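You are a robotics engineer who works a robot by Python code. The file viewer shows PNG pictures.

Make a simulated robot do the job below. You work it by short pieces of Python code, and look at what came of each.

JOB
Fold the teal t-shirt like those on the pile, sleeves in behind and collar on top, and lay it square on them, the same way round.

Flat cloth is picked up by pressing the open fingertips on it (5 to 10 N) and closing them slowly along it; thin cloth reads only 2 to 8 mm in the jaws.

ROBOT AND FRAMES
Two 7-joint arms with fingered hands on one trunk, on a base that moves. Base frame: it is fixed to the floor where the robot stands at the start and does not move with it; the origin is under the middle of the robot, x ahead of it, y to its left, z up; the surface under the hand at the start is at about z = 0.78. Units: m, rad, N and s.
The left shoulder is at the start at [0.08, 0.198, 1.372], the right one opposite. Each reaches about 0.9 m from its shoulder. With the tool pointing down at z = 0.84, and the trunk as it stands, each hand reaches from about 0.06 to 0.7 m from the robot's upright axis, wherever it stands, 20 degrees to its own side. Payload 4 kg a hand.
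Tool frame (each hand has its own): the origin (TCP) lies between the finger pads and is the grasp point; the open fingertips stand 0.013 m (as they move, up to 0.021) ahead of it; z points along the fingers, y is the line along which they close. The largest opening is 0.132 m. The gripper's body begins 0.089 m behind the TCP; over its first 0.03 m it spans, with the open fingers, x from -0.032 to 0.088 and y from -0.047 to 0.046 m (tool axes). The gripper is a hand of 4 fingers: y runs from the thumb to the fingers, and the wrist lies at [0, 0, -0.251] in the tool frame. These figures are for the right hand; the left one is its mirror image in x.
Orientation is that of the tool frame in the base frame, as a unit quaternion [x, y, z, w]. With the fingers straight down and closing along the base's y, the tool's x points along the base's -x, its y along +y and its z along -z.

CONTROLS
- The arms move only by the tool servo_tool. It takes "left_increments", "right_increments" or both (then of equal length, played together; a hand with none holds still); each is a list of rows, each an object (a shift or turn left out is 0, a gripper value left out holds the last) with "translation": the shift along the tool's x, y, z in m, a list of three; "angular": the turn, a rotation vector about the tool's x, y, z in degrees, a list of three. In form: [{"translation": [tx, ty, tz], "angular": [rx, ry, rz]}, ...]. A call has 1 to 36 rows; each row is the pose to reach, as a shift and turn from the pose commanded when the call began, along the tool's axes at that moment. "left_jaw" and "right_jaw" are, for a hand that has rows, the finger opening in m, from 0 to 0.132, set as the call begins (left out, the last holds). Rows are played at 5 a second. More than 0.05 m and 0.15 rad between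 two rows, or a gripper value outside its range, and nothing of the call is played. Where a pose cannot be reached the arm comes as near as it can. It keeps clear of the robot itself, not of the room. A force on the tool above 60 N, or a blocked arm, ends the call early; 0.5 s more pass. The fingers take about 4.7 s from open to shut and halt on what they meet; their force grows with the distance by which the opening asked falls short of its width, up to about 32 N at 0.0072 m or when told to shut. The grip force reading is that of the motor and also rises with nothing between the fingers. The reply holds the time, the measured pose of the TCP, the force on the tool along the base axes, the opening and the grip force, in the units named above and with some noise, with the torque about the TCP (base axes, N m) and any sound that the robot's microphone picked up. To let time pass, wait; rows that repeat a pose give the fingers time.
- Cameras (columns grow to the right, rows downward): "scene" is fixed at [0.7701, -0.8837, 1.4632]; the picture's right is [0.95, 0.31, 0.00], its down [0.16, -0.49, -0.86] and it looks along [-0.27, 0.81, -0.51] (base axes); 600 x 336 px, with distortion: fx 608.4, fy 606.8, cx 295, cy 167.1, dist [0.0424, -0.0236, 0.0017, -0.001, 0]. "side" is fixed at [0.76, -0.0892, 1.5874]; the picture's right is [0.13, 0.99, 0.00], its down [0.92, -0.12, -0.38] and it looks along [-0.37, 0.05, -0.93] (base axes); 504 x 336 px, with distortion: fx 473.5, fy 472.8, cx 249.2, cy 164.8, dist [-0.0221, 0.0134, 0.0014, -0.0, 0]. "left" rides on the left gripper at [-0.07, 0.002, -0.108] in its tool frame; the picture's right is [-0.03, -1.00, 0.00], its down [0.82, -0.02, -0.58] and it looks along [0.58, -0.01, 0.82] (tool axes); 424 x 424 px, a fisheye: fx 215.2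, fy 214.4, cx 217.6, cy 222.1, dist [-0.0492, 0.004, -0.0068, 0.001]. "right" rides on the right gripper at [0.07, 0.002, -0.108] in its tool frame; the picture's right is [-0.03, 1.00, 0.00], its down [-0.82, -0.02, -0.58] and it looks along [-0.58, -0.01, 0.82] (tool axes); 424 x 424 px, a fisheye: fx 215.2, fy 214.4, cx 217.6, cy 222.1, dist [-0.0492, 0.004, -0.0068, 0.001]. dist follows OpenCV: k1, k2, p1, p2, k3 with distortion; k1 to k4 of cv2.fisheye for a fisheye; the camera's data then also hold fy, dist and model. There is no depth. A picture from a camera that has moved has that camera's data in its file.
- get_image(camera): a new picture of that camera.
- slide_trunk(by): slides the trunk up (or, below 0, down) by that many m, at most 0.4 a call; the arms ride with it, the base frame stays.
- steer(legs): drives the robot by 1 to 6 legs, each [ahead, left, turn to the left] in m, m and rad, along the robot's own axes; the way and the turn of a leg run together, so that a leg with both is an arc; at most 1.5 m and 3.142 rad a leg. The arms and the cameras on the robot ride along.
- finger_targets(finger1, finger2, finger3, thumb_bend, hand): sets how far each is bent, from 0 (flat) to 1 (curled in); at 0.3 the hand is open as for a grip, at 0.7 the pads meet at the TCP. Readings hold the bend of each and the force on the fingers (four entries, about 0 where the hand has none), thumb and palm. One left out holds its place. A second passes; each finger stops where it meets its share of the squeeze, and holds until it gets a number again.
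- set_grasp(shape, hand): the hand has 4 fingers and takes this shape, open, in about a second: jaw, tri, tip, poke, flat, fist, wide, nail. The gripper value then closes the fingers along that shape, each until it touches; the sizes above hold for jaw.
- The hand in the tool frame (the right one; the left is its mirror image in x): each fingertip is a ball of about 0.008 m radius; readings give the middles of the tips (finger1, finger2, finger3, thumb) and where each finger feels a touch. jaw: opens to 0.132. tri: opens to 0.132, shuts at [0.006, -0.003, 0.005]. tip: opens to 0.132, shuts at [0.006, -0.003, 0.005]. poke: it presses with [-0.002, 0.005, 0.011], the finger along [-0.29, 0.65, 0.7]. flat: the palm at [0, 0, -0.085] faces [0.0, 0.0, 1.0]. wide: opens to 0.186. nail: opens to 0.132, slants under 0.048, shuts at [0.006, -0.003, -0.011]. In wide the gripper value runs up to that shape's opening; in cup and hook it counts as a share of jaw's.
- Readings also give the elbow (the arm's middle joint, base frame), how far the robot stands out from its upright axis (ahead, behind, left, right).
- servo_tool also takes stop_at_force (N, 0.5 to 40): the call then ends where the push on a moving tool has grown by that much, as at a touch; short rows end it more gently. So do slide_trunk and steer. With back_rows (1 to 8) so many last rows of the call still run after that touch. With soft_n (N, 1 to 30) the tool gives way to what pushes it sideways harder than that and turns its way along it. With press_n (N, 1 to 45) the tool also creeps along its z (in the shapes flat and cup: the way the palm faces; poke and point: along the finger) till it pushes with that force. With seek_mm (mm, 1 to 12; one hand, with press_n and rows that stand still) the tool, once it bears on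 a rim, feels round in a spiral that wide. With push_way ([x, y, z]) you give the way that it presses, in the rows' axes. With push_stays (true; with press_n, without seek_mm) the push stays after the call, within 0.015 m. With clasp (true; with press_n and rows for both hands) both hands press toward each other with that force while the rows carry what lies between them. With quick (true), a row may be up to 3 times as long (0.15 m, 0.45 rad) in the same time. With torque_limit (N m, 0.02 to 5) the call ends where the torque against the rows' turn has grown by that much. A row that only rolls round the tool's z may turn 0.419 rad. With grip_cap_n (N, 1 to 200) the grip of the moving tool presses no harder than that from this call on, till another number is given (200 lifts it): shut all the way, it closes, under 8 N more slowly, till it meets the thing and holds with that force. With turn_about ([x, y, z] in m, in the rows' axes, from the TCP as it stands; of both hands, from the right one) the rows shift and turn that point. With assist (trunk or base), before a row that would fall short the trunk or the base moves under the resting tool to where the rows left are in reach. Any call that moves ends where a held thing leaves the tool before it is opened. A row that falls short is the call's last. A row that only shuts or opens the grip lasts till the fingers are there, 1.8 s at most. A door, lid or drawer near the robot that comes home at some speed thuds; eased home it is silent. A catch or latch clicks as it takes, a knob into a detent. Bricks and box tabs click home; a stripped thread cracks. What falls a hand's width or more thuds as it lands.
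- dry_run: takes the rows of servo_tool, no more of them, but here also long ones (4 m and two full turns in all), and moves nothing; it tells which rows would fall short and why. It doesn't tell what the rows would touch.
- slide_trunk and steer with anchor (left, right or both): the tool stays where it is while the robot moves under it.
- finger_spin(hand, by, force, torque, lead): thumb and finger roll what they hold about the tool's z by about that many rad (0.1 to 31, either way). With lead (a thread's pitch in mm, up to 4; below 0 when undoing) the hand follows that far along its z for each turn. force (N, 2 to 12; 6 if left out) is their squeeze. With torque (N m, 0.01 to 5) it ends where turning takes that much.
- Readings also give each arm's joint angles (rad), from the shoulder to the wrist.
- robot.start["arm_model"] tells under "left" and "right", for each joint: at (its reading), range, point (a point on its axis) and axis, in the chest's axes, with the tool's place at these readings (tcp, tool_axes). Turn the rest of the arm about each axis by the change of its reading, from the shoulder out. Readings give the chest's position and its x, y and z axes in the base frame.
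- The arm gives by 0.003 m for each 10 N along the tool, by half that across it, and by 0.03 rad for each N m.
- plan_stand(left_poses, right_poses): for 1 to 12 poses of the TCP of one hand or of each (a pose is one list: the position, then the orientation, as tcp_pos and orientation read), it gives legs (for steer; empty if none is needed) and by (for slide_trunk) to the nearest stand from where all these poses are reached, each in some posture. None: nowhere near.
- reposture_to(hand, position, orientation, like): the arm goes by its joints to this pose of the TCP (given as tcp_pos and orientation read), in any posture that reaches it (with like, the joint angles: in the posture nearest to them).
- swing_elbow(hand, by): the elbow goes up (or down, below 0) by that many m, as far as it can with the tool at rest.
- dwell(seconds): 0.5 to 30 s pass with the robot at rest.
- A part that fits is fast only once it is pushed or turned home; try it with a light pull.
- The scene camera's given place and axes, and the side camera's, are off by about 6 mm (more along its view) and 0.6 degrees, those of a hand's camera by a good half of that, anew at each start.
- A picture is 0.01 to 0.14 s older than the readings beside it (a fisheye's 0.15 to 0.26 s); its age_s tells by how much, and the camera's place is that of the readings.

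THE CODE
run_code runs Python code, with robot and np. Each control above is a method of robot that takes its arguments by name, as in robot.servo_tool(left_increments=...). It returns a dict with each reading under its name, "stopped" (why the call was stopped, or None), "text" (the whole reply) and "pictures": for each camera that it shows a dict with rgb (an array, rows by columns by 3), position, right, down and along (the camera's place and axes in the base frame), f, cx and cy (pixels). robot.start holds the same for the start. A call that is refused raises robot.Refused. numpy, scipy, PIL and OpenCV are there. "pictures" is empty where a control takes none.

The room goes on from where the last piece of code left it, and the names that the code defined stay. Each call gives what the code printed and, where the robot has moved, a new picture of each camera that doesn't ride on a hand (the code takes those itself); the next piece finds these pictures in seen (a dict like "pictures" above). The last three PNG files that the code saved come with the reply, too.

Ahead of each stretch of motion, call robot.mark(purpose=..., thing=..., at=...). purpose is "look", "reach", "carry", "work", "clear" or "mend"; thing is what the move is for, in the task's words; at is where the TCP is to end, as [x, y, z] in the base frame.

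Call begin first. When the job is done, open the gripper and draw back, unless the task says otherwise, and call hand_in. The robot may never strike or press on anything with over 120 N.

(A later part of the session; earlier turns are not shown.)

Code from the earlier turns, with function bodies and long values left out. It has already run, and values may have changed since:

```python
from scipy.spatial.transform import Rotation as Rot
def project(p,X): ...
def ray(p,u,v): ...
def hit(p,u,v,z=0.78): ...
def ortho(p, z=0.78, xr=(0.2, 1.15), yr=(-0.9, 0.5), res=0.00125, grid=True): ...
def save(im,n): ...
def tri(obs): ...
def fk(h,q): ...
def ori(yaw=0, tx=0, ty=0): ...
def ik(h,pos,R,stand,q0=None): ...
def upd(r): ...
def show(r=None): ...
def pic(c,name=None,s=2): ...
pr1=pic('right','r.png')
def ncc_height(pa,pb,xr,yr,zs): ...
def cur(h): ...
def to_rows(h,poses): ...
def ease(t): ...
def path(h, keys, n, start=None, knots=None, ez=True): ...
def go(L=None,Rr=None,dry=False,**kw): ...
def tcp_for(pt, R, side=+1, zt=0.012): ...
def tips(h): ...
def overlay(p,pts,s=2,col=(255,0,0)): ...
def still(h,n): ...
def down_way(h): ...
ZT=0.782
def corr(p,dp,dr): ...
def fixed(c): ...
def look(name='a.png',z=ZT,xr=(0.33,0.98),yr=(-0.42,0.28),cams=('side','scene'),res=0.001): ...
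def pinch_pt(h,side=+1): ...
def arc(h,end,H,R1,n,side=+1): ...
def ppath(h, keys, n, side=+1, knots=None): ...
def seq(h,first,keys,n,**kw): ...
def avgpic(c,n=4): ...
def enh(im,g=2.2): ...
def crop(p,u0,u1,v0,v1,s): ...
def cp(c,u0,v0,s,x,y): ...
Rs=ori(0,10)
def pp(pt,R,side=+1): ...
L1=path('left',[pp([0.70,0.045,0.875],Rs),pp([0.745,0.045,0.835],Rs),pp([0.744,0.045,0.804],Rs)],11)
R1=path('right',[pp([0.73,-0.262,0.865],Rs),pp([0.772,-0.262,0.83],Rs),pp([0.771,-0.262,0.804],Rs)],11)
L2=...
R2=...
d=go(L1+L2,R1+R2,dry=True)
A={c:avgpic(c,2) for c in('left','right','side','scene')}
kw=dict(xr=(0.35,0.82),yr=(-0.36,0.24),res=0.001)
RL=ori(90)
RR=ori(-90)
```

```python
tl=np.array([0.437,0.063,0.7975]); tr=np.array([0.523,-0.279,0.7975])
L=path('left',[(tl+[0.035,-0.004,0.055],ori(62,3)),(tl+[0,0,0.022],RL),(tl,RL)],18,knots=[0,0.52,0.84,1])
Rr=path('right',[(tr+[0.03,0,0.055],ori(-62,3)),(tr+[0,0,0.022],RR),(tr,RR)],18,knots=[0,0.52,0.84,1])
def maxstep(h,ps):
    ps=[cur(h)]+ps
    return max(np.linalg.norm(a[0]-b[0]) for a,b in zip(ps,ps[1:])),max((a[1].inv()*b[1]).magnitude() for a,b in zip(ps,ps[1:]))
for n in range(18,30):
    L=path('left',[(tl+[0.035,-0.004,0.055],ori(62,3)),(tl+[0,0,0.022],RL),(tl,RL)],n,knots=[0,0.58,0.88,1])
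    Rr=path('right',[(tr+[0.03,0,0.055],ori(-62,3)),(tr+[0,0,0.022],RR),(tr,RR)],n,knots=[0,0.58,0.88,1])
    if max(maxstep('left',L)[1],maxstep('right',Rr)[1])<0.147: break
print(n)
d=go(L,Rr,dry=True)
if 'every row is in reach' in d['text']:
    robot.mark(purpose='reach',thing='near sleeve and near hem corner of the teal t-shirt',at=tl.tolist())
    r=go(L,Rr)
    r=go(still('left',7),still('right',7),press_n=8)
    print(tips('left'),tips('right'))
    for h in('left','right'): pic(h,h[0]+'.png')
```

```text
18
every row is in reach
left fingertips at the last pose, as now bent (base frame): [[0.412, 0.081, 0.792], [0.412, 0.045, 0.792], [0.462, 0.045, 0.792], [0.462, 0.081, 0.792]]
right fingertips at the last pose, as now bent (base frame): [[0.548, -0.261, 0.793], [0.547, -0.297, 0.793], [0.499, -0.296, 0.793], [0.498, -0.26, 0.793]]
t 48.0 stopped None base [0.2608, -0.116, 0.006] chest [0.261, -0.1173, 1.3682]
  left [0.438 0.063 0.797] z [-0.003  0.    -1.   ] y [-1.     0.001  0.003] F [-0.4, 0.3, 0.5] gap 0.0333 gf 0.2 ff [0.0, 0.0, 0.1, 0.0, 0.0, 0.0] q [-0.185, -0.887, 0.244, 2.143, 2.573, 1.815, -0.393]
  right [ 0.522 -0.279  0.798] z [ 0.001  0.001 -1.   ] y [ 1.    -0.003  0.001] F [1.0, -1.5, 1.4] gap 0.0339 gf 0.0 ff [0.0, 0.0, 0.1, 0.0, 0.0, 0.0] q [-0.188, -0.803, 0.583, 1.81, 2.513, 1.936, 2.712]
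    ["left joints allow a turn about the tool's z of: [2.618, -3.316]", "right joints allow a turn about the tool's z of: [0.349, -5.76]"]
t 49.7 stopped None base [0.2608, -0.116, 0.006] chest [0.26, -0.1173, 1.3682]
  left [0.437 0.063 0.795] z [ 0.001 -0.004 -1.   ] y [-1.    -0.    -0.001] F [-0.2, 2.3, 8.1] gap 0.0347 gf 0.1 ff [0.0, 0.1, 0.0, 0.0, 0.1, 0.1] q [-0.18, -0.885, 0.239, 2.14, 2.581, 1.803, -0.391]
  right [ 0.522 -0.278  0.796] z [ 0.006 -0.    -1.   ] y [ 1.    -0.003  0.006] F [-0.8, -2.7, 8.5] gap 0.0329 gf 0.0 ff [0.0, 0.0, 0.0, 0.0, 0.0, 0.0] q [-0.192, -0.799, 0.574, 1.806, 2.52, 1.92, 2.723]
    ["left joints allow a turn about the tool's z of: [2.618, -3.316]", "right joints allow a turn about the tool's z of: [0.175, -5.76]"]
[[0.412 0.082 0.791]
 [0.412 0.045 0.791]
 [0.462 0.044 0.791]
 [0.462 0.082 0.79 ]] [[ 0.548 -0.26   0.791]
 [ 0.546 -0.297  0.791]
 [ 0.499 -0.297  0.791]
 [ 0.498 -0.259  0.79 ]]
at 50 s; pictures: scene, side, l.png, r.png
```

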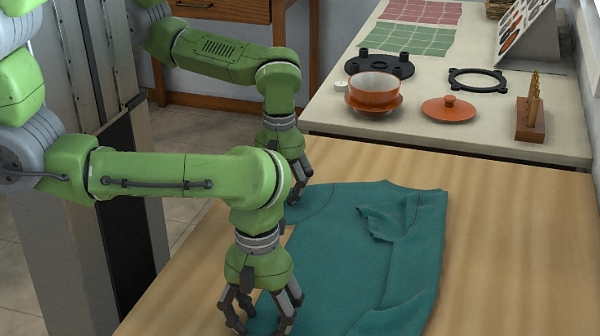

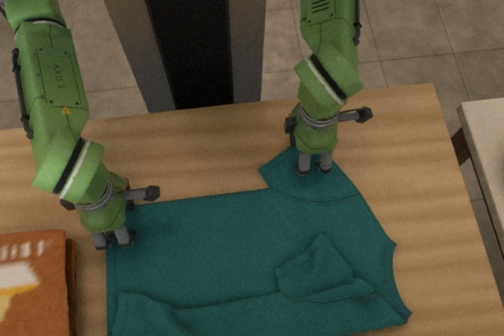

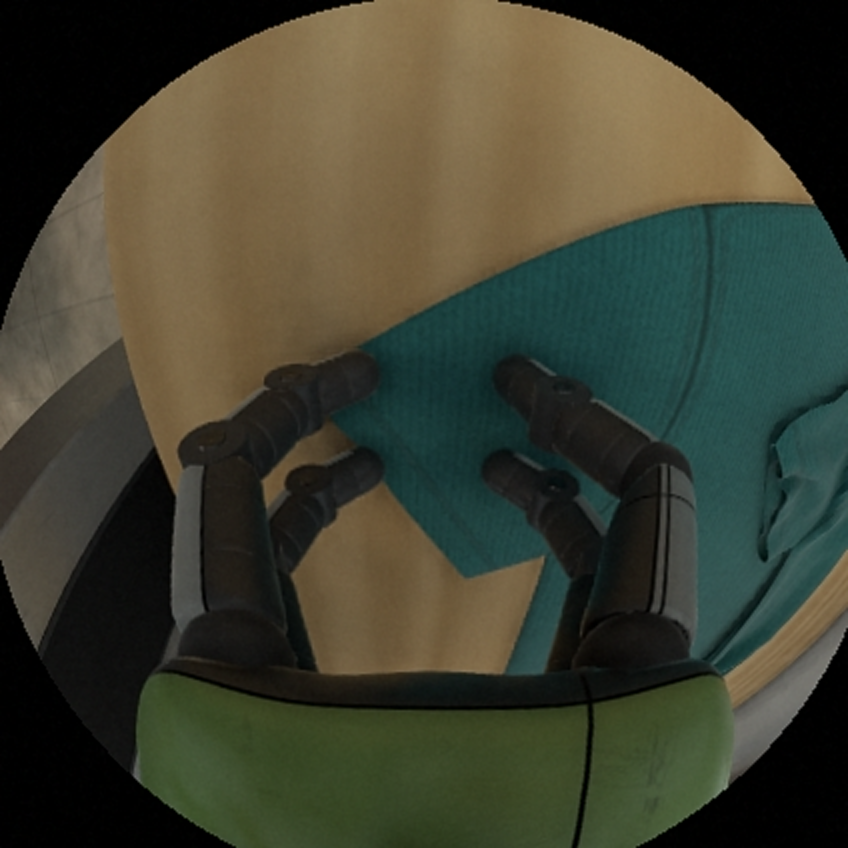

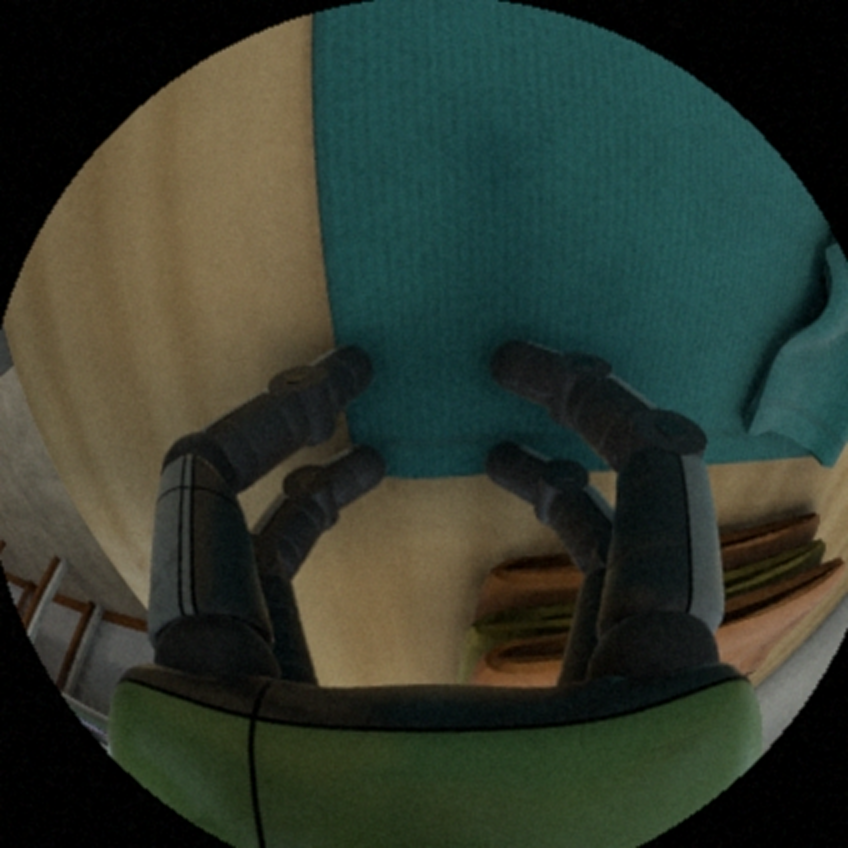

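```python
def closing(h,vec,total,n):
    p,Q=cur(h); v=np.array(vec,float)
    return [(p+v*min(total,0.0028*(i+1)),Q) for i in range(n)]
L=closing('left',[1,0,0],0.016,9); Rr=closing('right',[1,0,0],0.016,9)
robot.mark(purpose='work',thing='pinch near sleeve and hem corner of the teal t-shirt',at=L[-1][0].tolist())
r=go(L,Rr,press_n=7,left_jaw=0,right_jaw=0)
print(tips('left'),tips('right'))
look()
for h in('left','right'): pic(h,h[0]+'.png')
```

```text
t 52.0 stopped None base [0.2609, -0.1159, 0.006] chest [0.2607, -0.1172, 1.368]
  left [0.454 0.063 0.796] z [ 0.001 -0.004 -1.   ] y [-1.     0.003 -0.001] F [1.7, -0.3, 5.3] gap 0.0 gf 31.9 ff [0.0, 0.1, 0.0, 0.0, 0.1, 0.1] q [-0.155, -0.845, 0.262, 2.11, 2.56, 1.848, -0.438]
  right [ 0.54  -0.278  0.796] z [ 0.003 -0.    -1.   ] y [ 1.    -0.003  0.003] F [-2.4, 0.8, 7.2] gap 0.0 gf 32.5 ff [0.0, 0.1, 0.0, 0.1, 0.0, 0.1] q [-0.173, -0.75, 0.588, 1.765, 2.505, 1.951, 2.688]
    ["left joints allow a turn about the tool's z of: [2.618, -3.316]", "right joints allow a turn about the tool's z of: [0.349, -5.76]"]
[[0.442 0.081 0.791]
 [0.443 0.045 0.791]
 [0.458 0.045 0.79 ]
 [0.459 0.082 0.791]] [[ 0.548 -0.261  0.791]
 [ 0.545 -0.297  0.79 ]
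 [ 0.531 -0.296  0.79 ]
 [ 0.533 -0.259  0.789]]
at 52 s; pictures: scene, side, a.png, l.png, r.png
```

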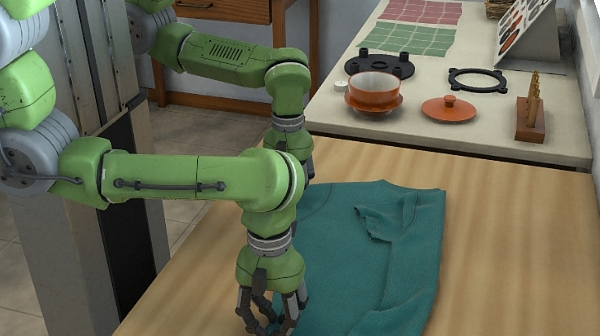

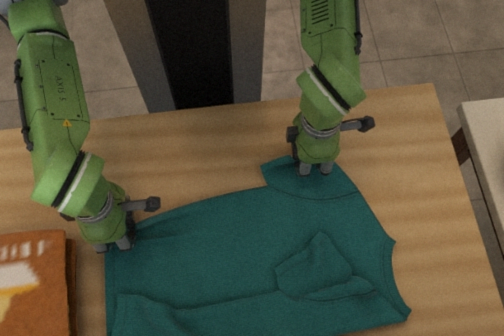

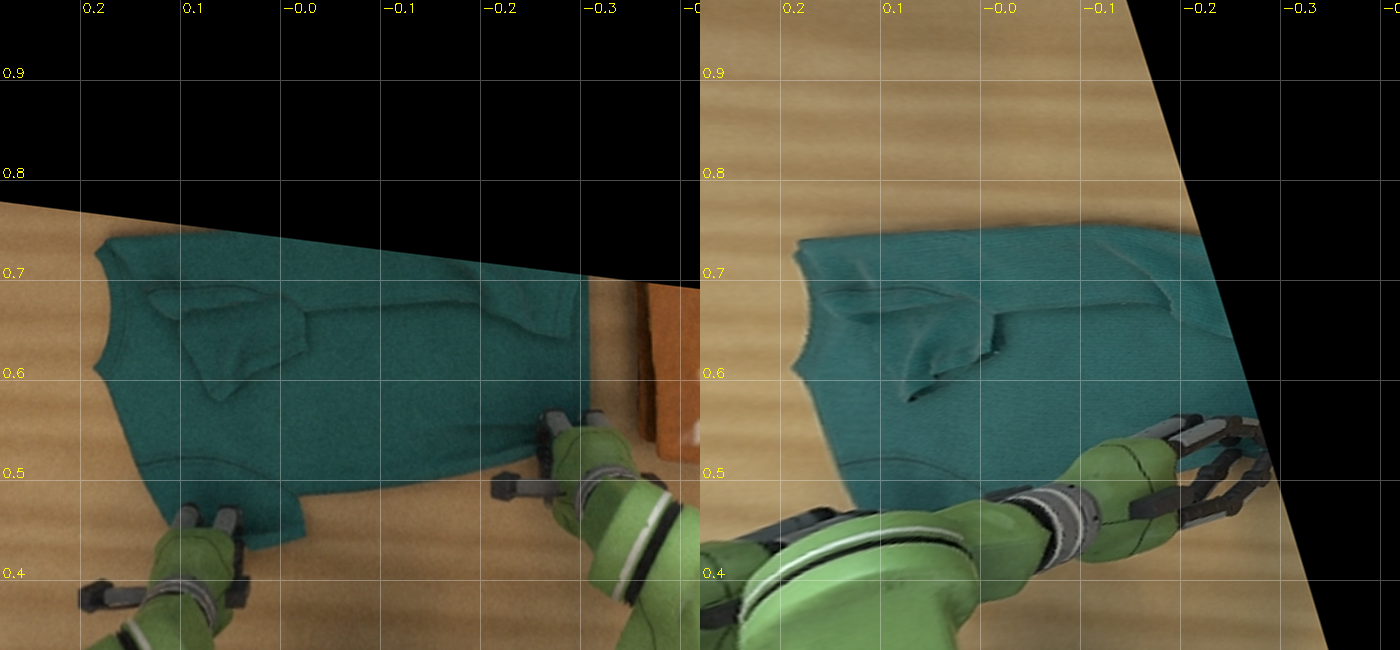

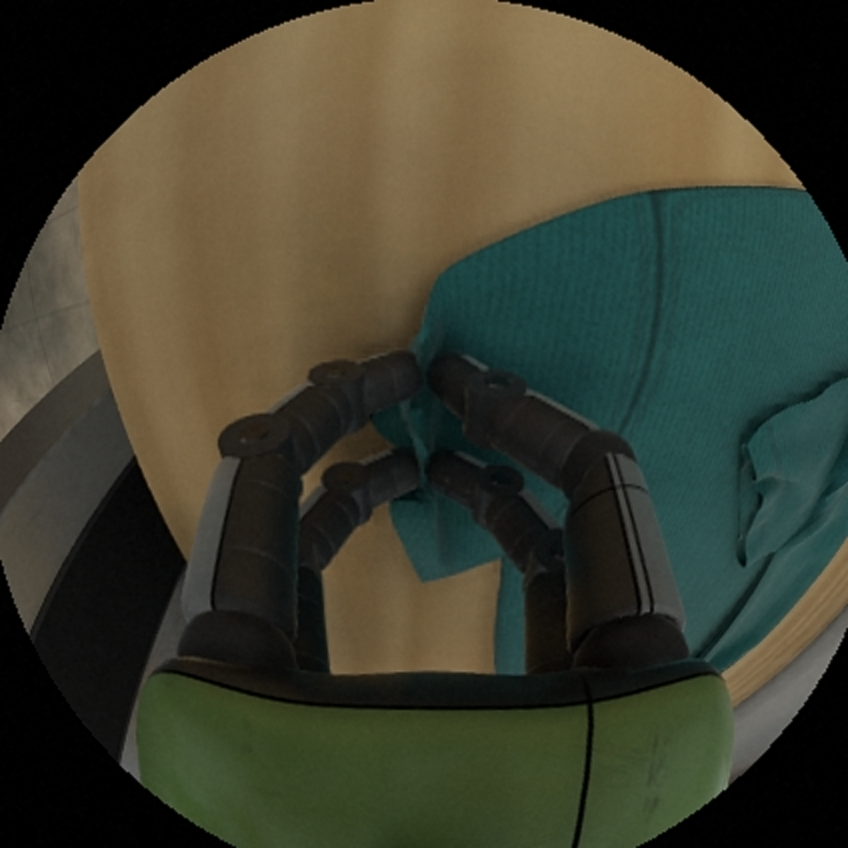

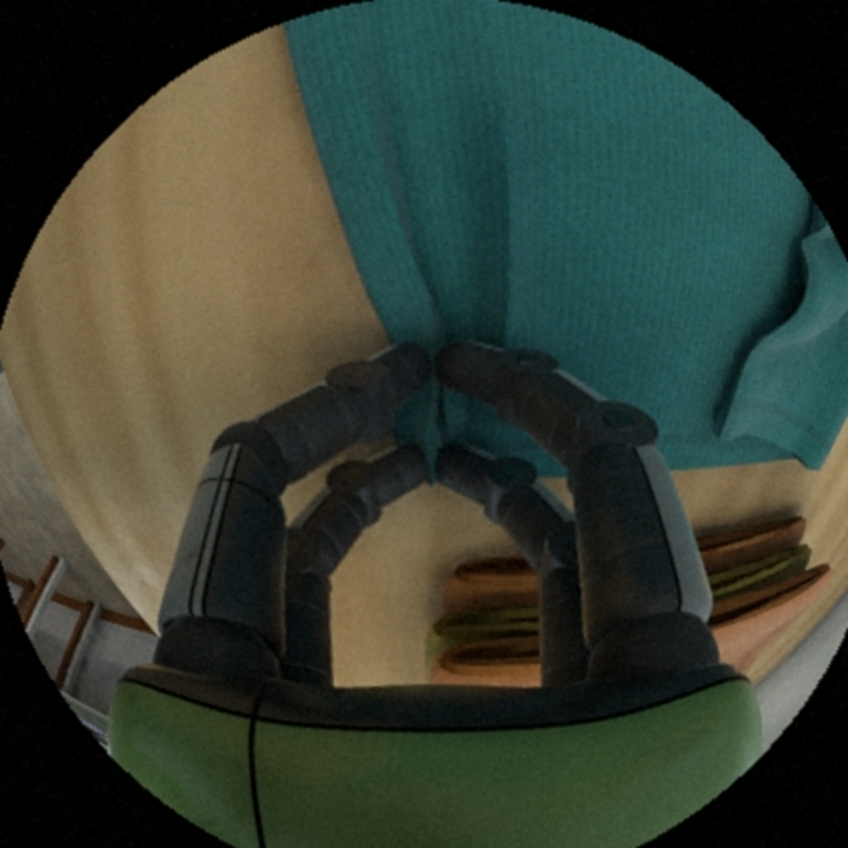

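```python
L=arc('left',[0.677,0.063,0.812],0.085,ori(90,-12),17,side=0); Rr=arc('right',[0.604,-0.279,0.803],0.03,ori(-90,-12),17,side=0)
d=go(L,Rr,dry=True)
if 'every row is in reach' in d['text']:
    robot.mark(purpose='work',thing='fold near side and sleeve of the teal t-shirt in',at=L[-1][0].tolist())
    r=go(L,Rr)
    look()
    for h in('left','right'): pic(h,h[0]+'.png')
```

```text
every row is in reach
left fingertips at the last pose, as now bent (base frame): [[0.666, 0.082, 0.811], [0.666, 0.046, 0.812], [0.681, 0.046, 0.809], [0.681, 0.083, 0.809]]
right fingertips at the last pose, as now bent (base frame): [[0.611, -0.261, 0.799], [0.609, -0.297, 0.798], [0.594, -0.297, 0.802], [0.597, -0.261, 0.802]]
t 56.3 stopped None base [0.2609, -0.116, 0.006] chest [0.2631, -0.1174, 1.3746]
  left [0.678 0.064 0.814] z [-0.207  0.001 -0.978] y [-0.978 -0.002  0.207] F [0.2, 0.4, -0.8] gap 0.0 gf 32.0 ff [0.0, 0.0, 0.1, 0.1, 0.0, 0.1] q [-0.051, -0.103, 0.506, 1.264, 2.248, 2.389, -0.853]
  right [ 0.605 -0.279  0.805] z [-0.211  0.    -0.977] y [ 0.977  0.    -0.211] F [-2.1, -0.1, 1.3] gap 0.0 gf 31.7 ff [0.1, 0.1, 0.0, 0.1, 0.1, 0.0] q [-0.105, -0.435, 0.702, 1.361, 2.307, 2.327, 2.4]
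    ["left joints allow a turn about the tool's z of: [2.269, -3.84]", "right joints allow a turn about the tool's z of: [0.698, -5.585]"]
at 56 s; pictures: scene, side, a.png, l.png, r.png
```

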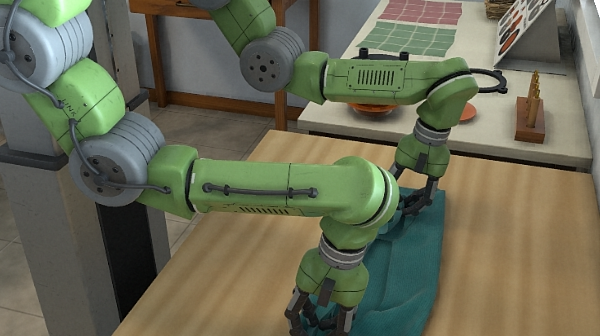

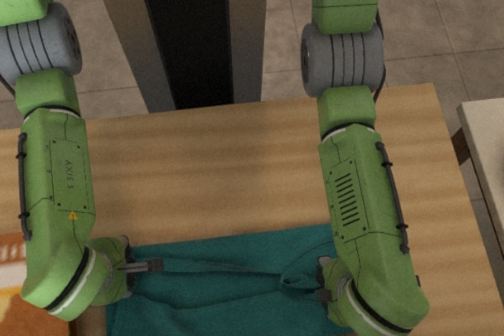

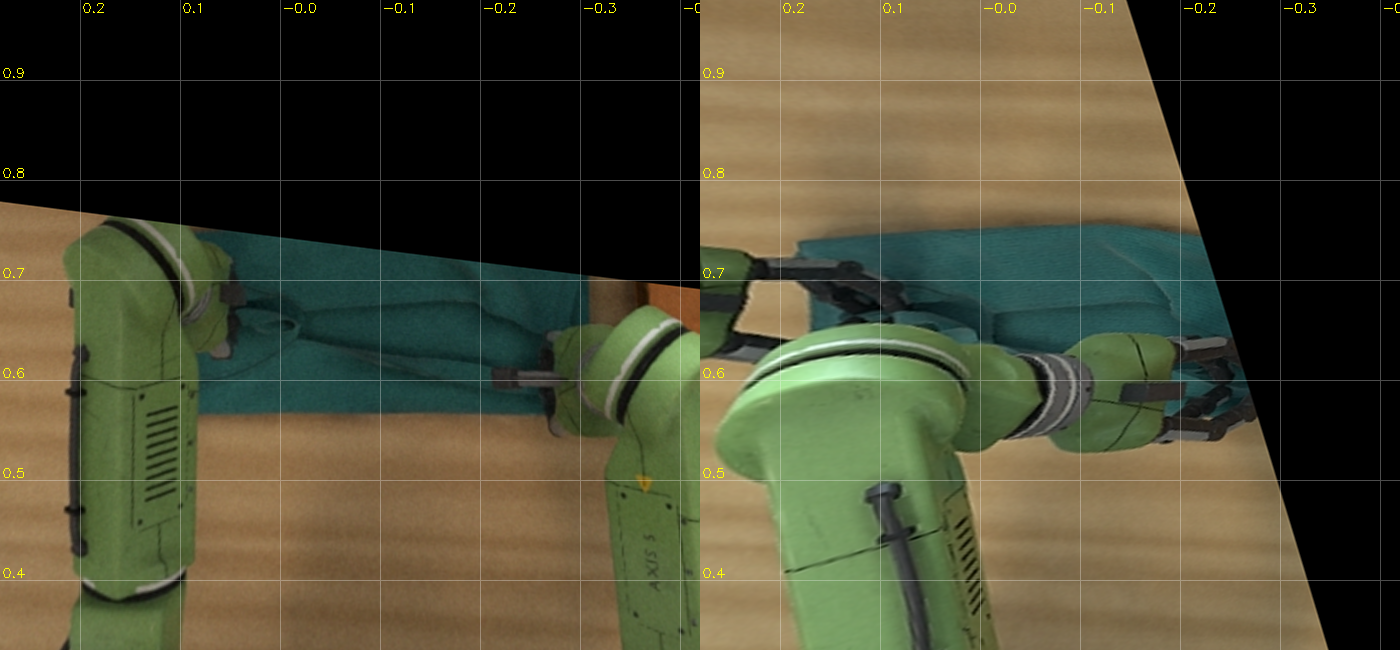

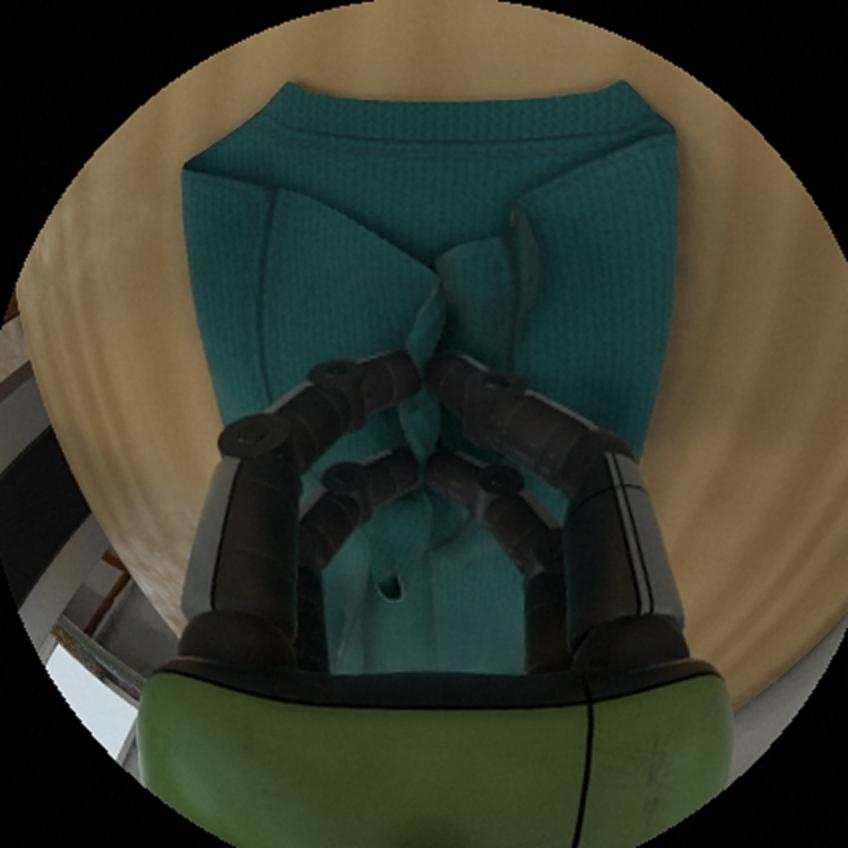

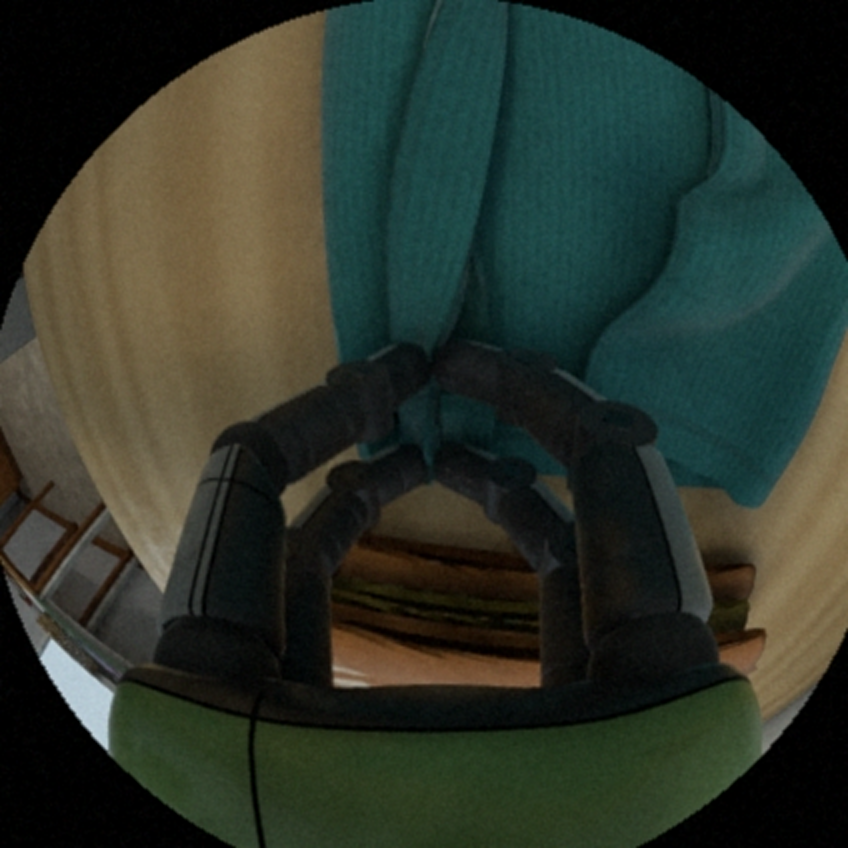

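```python
pl,Ql=cur('left'); pr,Qr=cur('right')
QL=ori(90,12); QR=ori(-90,12)
def tcp_for_O(pt,R,sgn,half=0.033): return np.array(pt,float)-R.apply([0,sgn*half,0.005])
# trailing (near) tips: left hand tool +y, right hand tool -y
a_l=tcp_for_O([0.646,0.064,0.808],QL,+1); a_r=tcp_for_O([0.574,-0.279,0.802],QR,-1)
print(a_l,a_r)
L1=path('left',[(pl+[0,0,0.002],ori(90,-8)),(a_l,QL)],9,knots=[0,0.35,1],ez=False)
R1=path('right',[(pr+[0,0,0.002],ori(-90,-8)),(a_r,QR)],9,knots=[0,0.35,1],ez=False)
L2=path('left',[(tcp_for_O([0.69,0.064,0.808],QL,1),QL),(tcp_for_O([0.725,0.064,0.809],QL,1),QL),(tcp_for_O([0.74,0.07,0.88],QL,1),QL)],13,start=L1[-1],knots=[0,0.33,0.6,1])
R2=path('right',[(tcp_for_O([0.61,-0.279,0.799],QR,-1),QR),(tcp_for_O([0.645,-0.279,0.80],QR,-1),QR),(tcp_for_O([0.655,-0.272,0.88],QR,-1),QR)],13,start=R1[-1],knots=[0,0.33,0.6,1])
d=go(L1+L2,R1+R2,dry=True)
if 'every row is in reach' in d['text']:
    robot.mark(purpose='clear',thing='let go and smooth the near flap of the teal t-shirt',at=L2[-1][0].tolist())
    r=go(L1+L2,R1+R2,left_jaw=0.05,right_jaw=0.05)
    look()
    for h in('left','right'): pic(h,h[0]+'.png')
```

```text
[0.677 0.064 0.82 ] [ 0.605 -0.279  0.814]
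every row is in reach
left fingertips at the last pose, as now bent (base frame): [[0.761, 0.088, 0.884], [0.761, 0.052, 0.885], [0.776, 0.052, 0.888], [0.776, 0.089, 0.888]]
right fingertips at the last pose, as now bent (base frame): [[0.695, -0.254, 0.889], [0.693, -0.29, 0.888], [0.679, -0.29, 0.884], [0.681, -0.254, 0.886]]
t 61.2 stopped None base [0.2608, -0.116, 0.006] chest [0.2634, -0.1173, 1.3745]
  left [0.771 0.07  0.892] z [ 0.205  0.006 -0.979] y [-0.979 -0.002 -0.205] F [0.0, 1.6, -0.5] gap 0.0522 gf 0.0 ff [0.0, 0.0, 0.1, 0.0, 0.1, 0.0] q [-0.038, -0.124, 0.532, 1.51, 2.403, 2.117, -0.696]
  right [ 0.687 -0.272  0.892] z [ 0.208 -0.    -0.978] y [ 0.978 -0.001  0.208] F [-2.6, 1.0, 0.5] gap 0.0511 gf 0.0 ff [0.0, 0.1, 0.1, 0.2, 0.1, 0.0] q [-0.138, -0.492, 0.716, 1.684, 2.393, 2.1, 2.562]
    ["left joints allow a turn about the tool's z of: [2.443, -3.665]", "right joints allow a turn about the tool's z of: [0.524, -5.76]"]
at 61 s; pictures: scene, side, a.png, l.png, r.png
```

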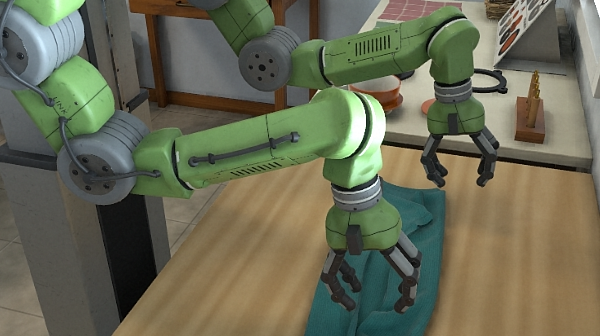

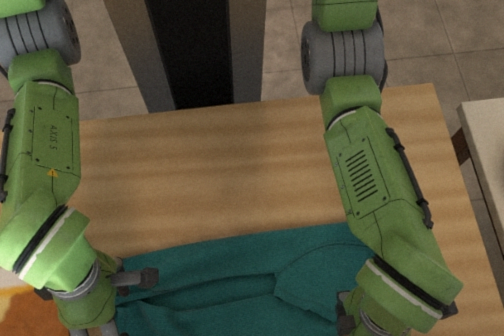

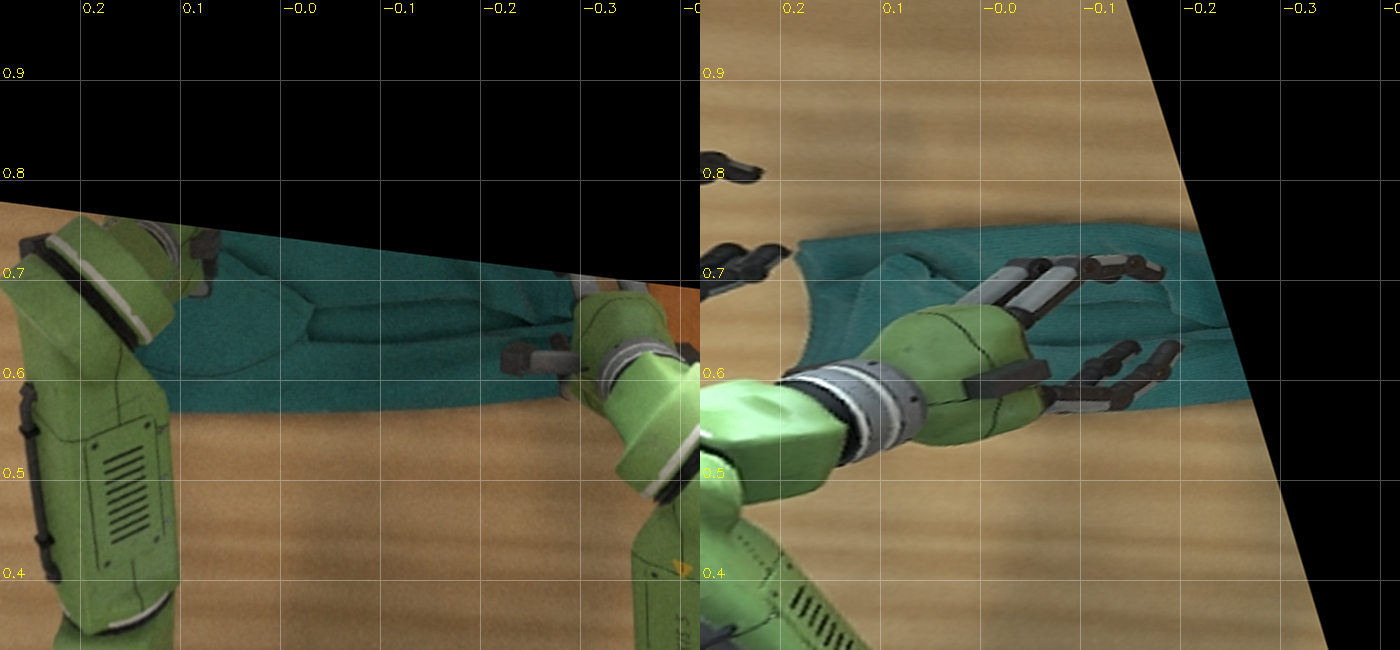

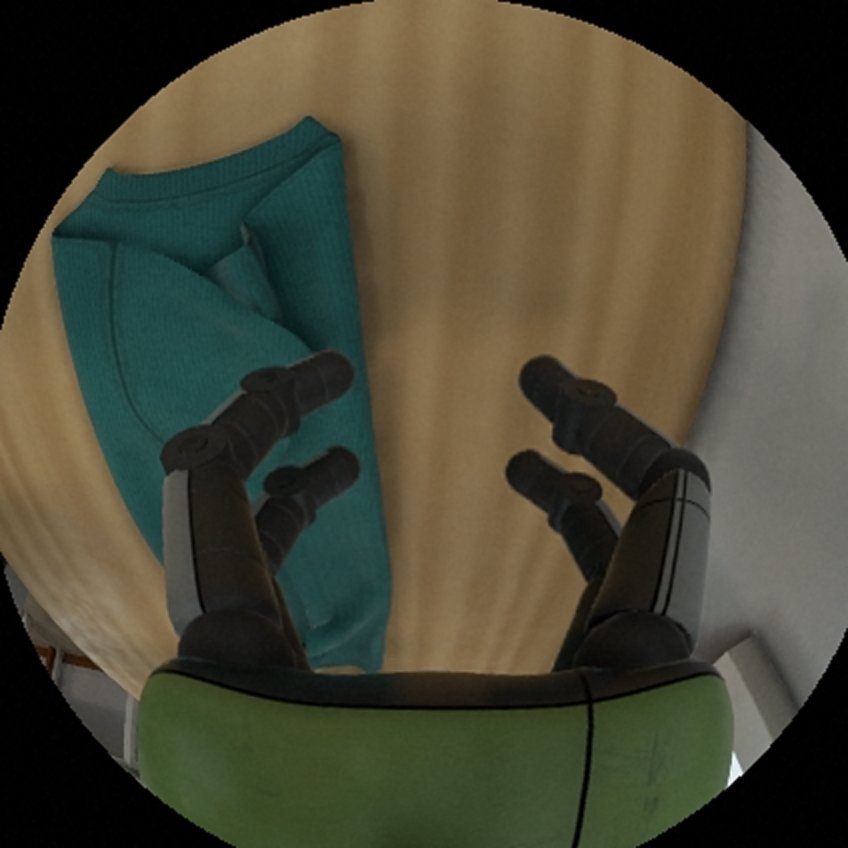

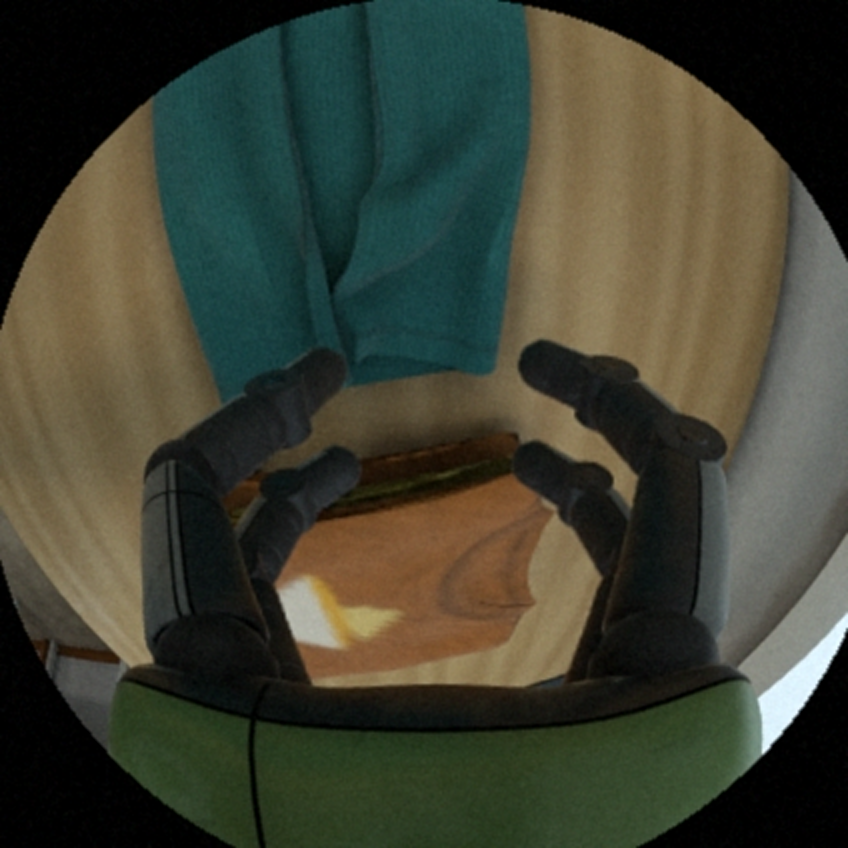

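```python
A={c:avgpic(c,2) for c in('left','right','side','scene')}
pr3=A['right']
kw=dict(xr=(0.5,0.85),yr=(-0.36,0.24),res=0.001)
save(np.vstack([np.hstack([enh(ortho(A[c],0.786,**kw),1.6) for c in cs]) for cs in(('left','right'),('side','scene'))]),'a.png')
print('collar tip R',tri([(pr3,535/2,603/2),(pr3,535/2,603/2+1e-3)]) if 0 else hit(pr3,535/2,603/2,0.835))
print('collar tip L',tri([(pr3,554/2,506/2),(pr1,316/2,456/2)]))
print(ncc_height(pr1,pr3,(0.59,0.655),(-0.49,-0.40),np.arange(0.82,0.86,0.004)))
kw=dict(xr=(0.48,0.84),yr=(-0.62,-0.3),res=0.0007)
save(np.hstack([enh(ortho(p,0.835,**kw),1.4) for p in(pr1,pr3,A['side'])]),'b.png')
```

```text
collar tip R [ 0.773 -0.486  0.835]
collar tip L (array([ 0.777, -0.39 ,  0.826]), [array([1.5, 0.6]), array([ 0.1, -1.2])])
[(np.float64(0.82), np.float64(0.781)), (np.float64(0.824), np.float64(0.813)), (np.float64(0.828), np.float64(0.846)), (np.float64(0.832), np.float64(0.87)), (np.float64(0.836), np.float64(0.865)), (np.float64(0.84), np.float64(0.76)), (np.float64(0.844), np.float64(0.571)), (np.float64(0.848), np.float64(0.384)), (np.float64(0.852), np.float64(0.212)), (np.float64(0.856), np.float64(0.061)), (np.float64(0.86), np.float64(-0.08))]
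at 61 s; pictures: a.png, b.png
```

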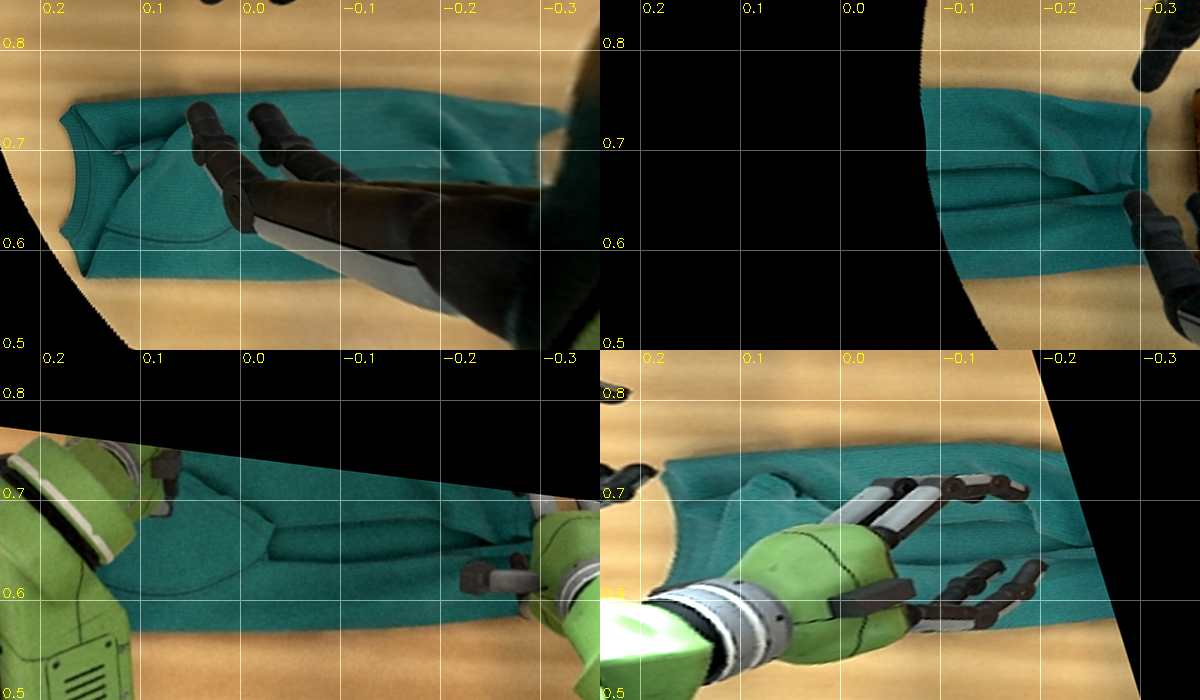

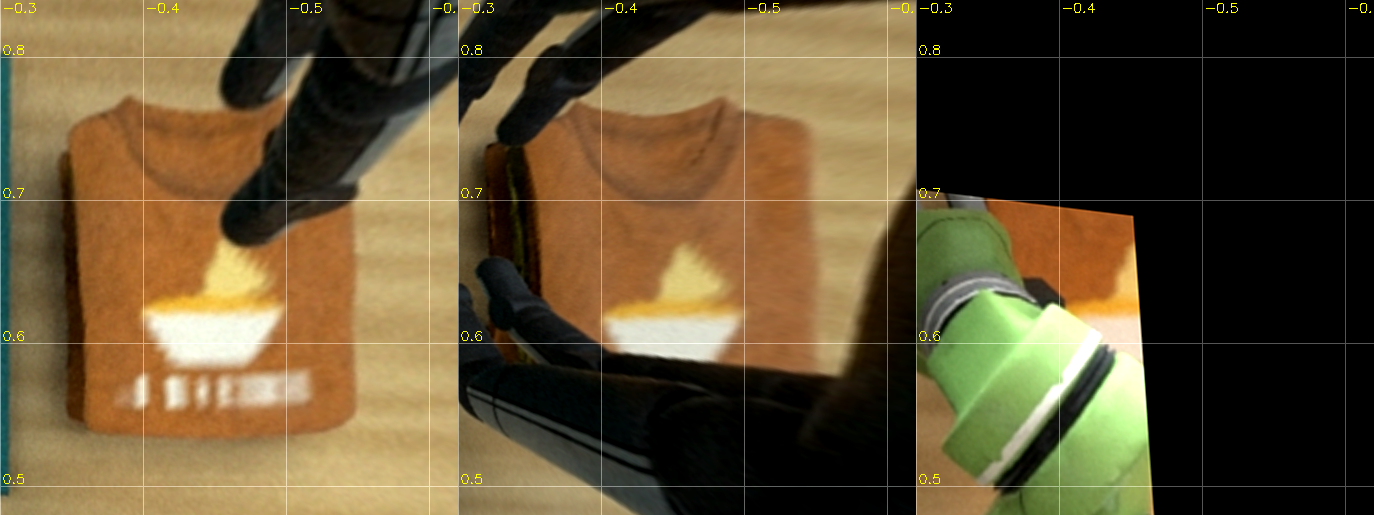

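```python
C0=np.array([0.663,-0.063,0.]); C1=np.array([0.635,-0.118,0.])
sl0=np.array([0.665,0.137,0.802]); sr0=np.array([0.663,-0.268,0.802])
def turned(p0,Q0,th):
    u=th/90; Rz=Rot.from_euler('z',th,degrees=True)
    sh=(C1-C0)*np.array([u,u**2.5,0])
    return (C0+sh+Rz.apply(p0-C0),Rz*Q0)
ths=[10,20,30,45,60,75,90]
d=go([(sl0,RL)]+[turned(sl0,RL,t) for t in ths],[(sr0,RR)]+[turned(sr0,RR,t) for t in ths],dry=True)
for t in ths: print(t,turned(np.array([0.586,-0.308,0]),RL,t)[0],turned(np.array([0.57,-0.15,0]),RL,t)[0],turned(sl0,RL,t)[0],turned(sr0,RL,t)[0])
```

```text
every row is in reach
left fingertips at the last pose, as now bent (base frame): [[0.416, -0.149, 0.798], [0.452, -0.15, 0.798], [0.453, -0.082, 0.798], [0.416, -0.082, 0.798]]
right fingertips at the last pose, as now bent (base frame): [[0.821, -0.085, 0.797], [0.857, -0.084, 0.797], [0.857, -0.151, 0.797], [0.821, -0.151, 0.797]]
10 [ 0.627 -0.318  0.   ] [ 0.583 -0.165  0.   ] [0.627 0.134 0.802] [ 0.695 -0.265  0.802]
20 [ 0.668 -0.321  0.   ] [ 0.599 -0.178  0.   ] [0.59  0.124 0.802] [ 0.727 -0.257  0.802]
30 [ 0.709 -0.317  0.   ] [ 0.617 -0.188  0.   ] [0.555 0.108 0.802] [ 0.756 -0.244  0.802]
45 [ 0.768 -0.3    0.   ] [ 0.645 -0.2    0.   ] [0.509 0.07  0.802] [ 0.794 -0.218  0.802]
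60 [ 0.818 -0.272  0.   ] [ 0.673 -0.207  0.   ] [0.472 0.019 0.802] [ 0.822 -0.185  0.802]
75 [ 0.856 -0.236  0.   ] [ 0.7  -0.21  0.  ] [ 0.447 -0.044  0.802] [ 0.838 -0.151  0.802]
90 [ 0.88  -0.195  0.   ] [ 0.722 -0.211  0.   ] [ 0.435 -0.116  0.802] [ 0.84  -0.118  0.802]
at 61 s; pictures: scene, side
```

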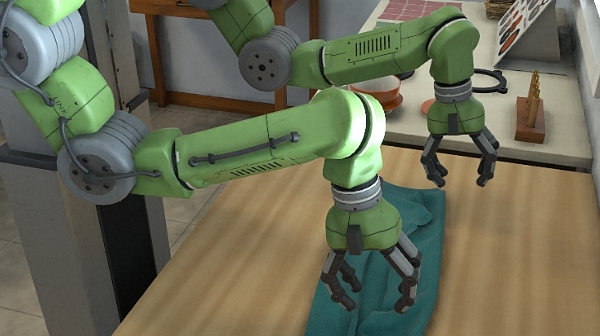

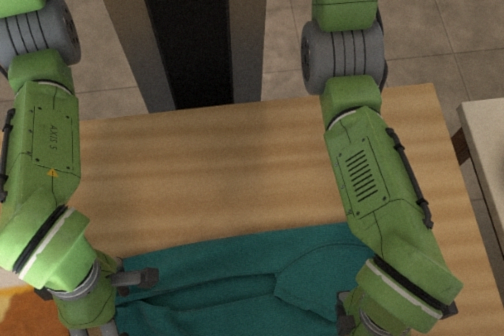

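```python
robot.mark(purpose='reach',thing='collar end and hem end of the teal t-shirt',at=sl0.tolist())
L=path('left',[(sl0+[0.02,-0.012,0.05],ori(90,3)),(sl0,RL)],10); Rr=path('right',[(sr0+[0.005,0,0.04],ori(-90,3)),(sr0,RR)],10)
r=go(L,Rr)
r=go(still('left',6),still('right',6),press_n=6)
print(tips('left'),tips('right'))
if r['left_force'][2]>3.5 and r['right_force'][2]>3.5:
    def turn_rows(h,p0,Q0,ths):
        z=cur(h)[0][2]; q=np.array([p0[0],p0[1],z])
        return [turned(q,Q0,t) for t in ths]
    ths=[1,3,6,9.5,13,16.5,20,23,25]
    L=turn_rows('left',sl0,RL,ths); Rr=turn_rows('right',sr0,RR,ths)
    robot.mark(purpose='work',thing='turn the teal t-shirt a quarter turn on the table',at=turned(sl0,RL,90)[0].tolist())
    r=go(L,Rr,press_n=5)
look()
for h in('left','right'): pic(h,h[0]+'.png')
```

```text
t 64.1 stopped None base [0.2608, -0.116, 0.006] chest [0.2632, -0.1171, 1.3746]
  left [0.665 0.136 0.802] z [-0.001 -0.007 -1.   ] y [-1.     0.003  0.001] F [0.6, 0.6, -0.9] gap 0.0522 gf 0.0 ff [0.0, 0.1, 0.1, 0.0, 0.1, 0.1] q [0.169, -0.276, 0.469, 1.492, 2.442, 2.082, -0.883]
  right [ 0.663 -0.268  0.802] z [-0.004 -0.001 -1.   ] y [ 1.    -0.003 -0.004] F [-0.9, 0.2, 0.9] gap 0.0511 gf 0.1 ff [0.0, 0.1, 0.0, 0.0, 0.0, 0.0] q [-0.136, -0.342, 0.567, 1.44, 2.45, 2.053, 2.597]
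    ["left joints allow a turn about the tool's z of: [2.094, -3.84]", "right joints allow a turn about the tool's z of: [0.349, -5.76]"]
t 65.8 stopped None base [0.2608, -0.116, 0.006] chest [0.2617, -0.1175, 1.3746]
  left [0.665 0.137 0.797] z [ 0.001 -0.004 -1.   ] y [-1.     0.003 -0.001] F [-0.3, -0.6, 7.4] gap 0.0511 gf 0.0 ff [0.0, 0.0, 0.0, 0.0, 0.0, 0.1] q [0.168, -0.267, 0.456, 1.484, 2.456, 2.056, -0.867]
  right [ 0.663 -0.268  0.799] z [-0.004 -0.001 -1.   ] y [ 1.    -0.003 -0.004] F [-2.5, 0.1, 6.7] gap 0.0479 gf 0.0 ff [0.1, 0.0, 0.1, 0.0, 0.0, 0.0] q [-0.138, -0.335, 0.559, 1.431, 2.457, 2.039, 2.604]
    ["left joints allow a turn about the tool's z of: [2.094, -3.84]", "right joints allow a turn about the tool's z of: [0.349, -5.76]"]
[[0.632 0.155 0.792]
 [0.632 0.119 0.791]
 [0.697 0.118 0.793]
 [0.7   0.155 0.792]] [[ 0.696 -0.25   0.792]
 [ 0.695 -0.286  0.792]
 [ 0.63  -0.286  0.793]
 [ 0.63  -0.249  0.793]]
t 68.1 stopped None base [0.2609, -0.116, 0.006] chest [0.262, -0.1172, 1.3746]
  left [0.573 0.117 0.798] z [ 0.003  0.001 -1.   ] y [-0.907 -0.421 -0.003] F [1.8, 0.8, 6.0] gap 0.0511 gf 0.0 ff [0.0, 0.0, 0.1, 0.0, 0.0, 0.0] q [0.147, -0.55, 0.428, 1.775, 2.466, 2.025, -0.394]
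  right [ 0.742 -0.251  0.799] z [ 0.001  0.002 -1.   ] y [0.906 0.424 0.002] F [-4.5, -1.1, 5.2] gap 0.0497 gf 0.2 ff [0.0, 0.0, 0.0, 0.0, 0.0, 0.0] q [-0.15, -0.058, 0.511, 1.164, 2.492, 1.976, 2.213]
    ["left joints allow a turn about the tool's z of: [2.618, -3.316]", "right joints allow a turn about the tool's z of: [0.698, -5.236]"]
at 68 s; pictures: scene, side, a.png, l.png, r.png
```

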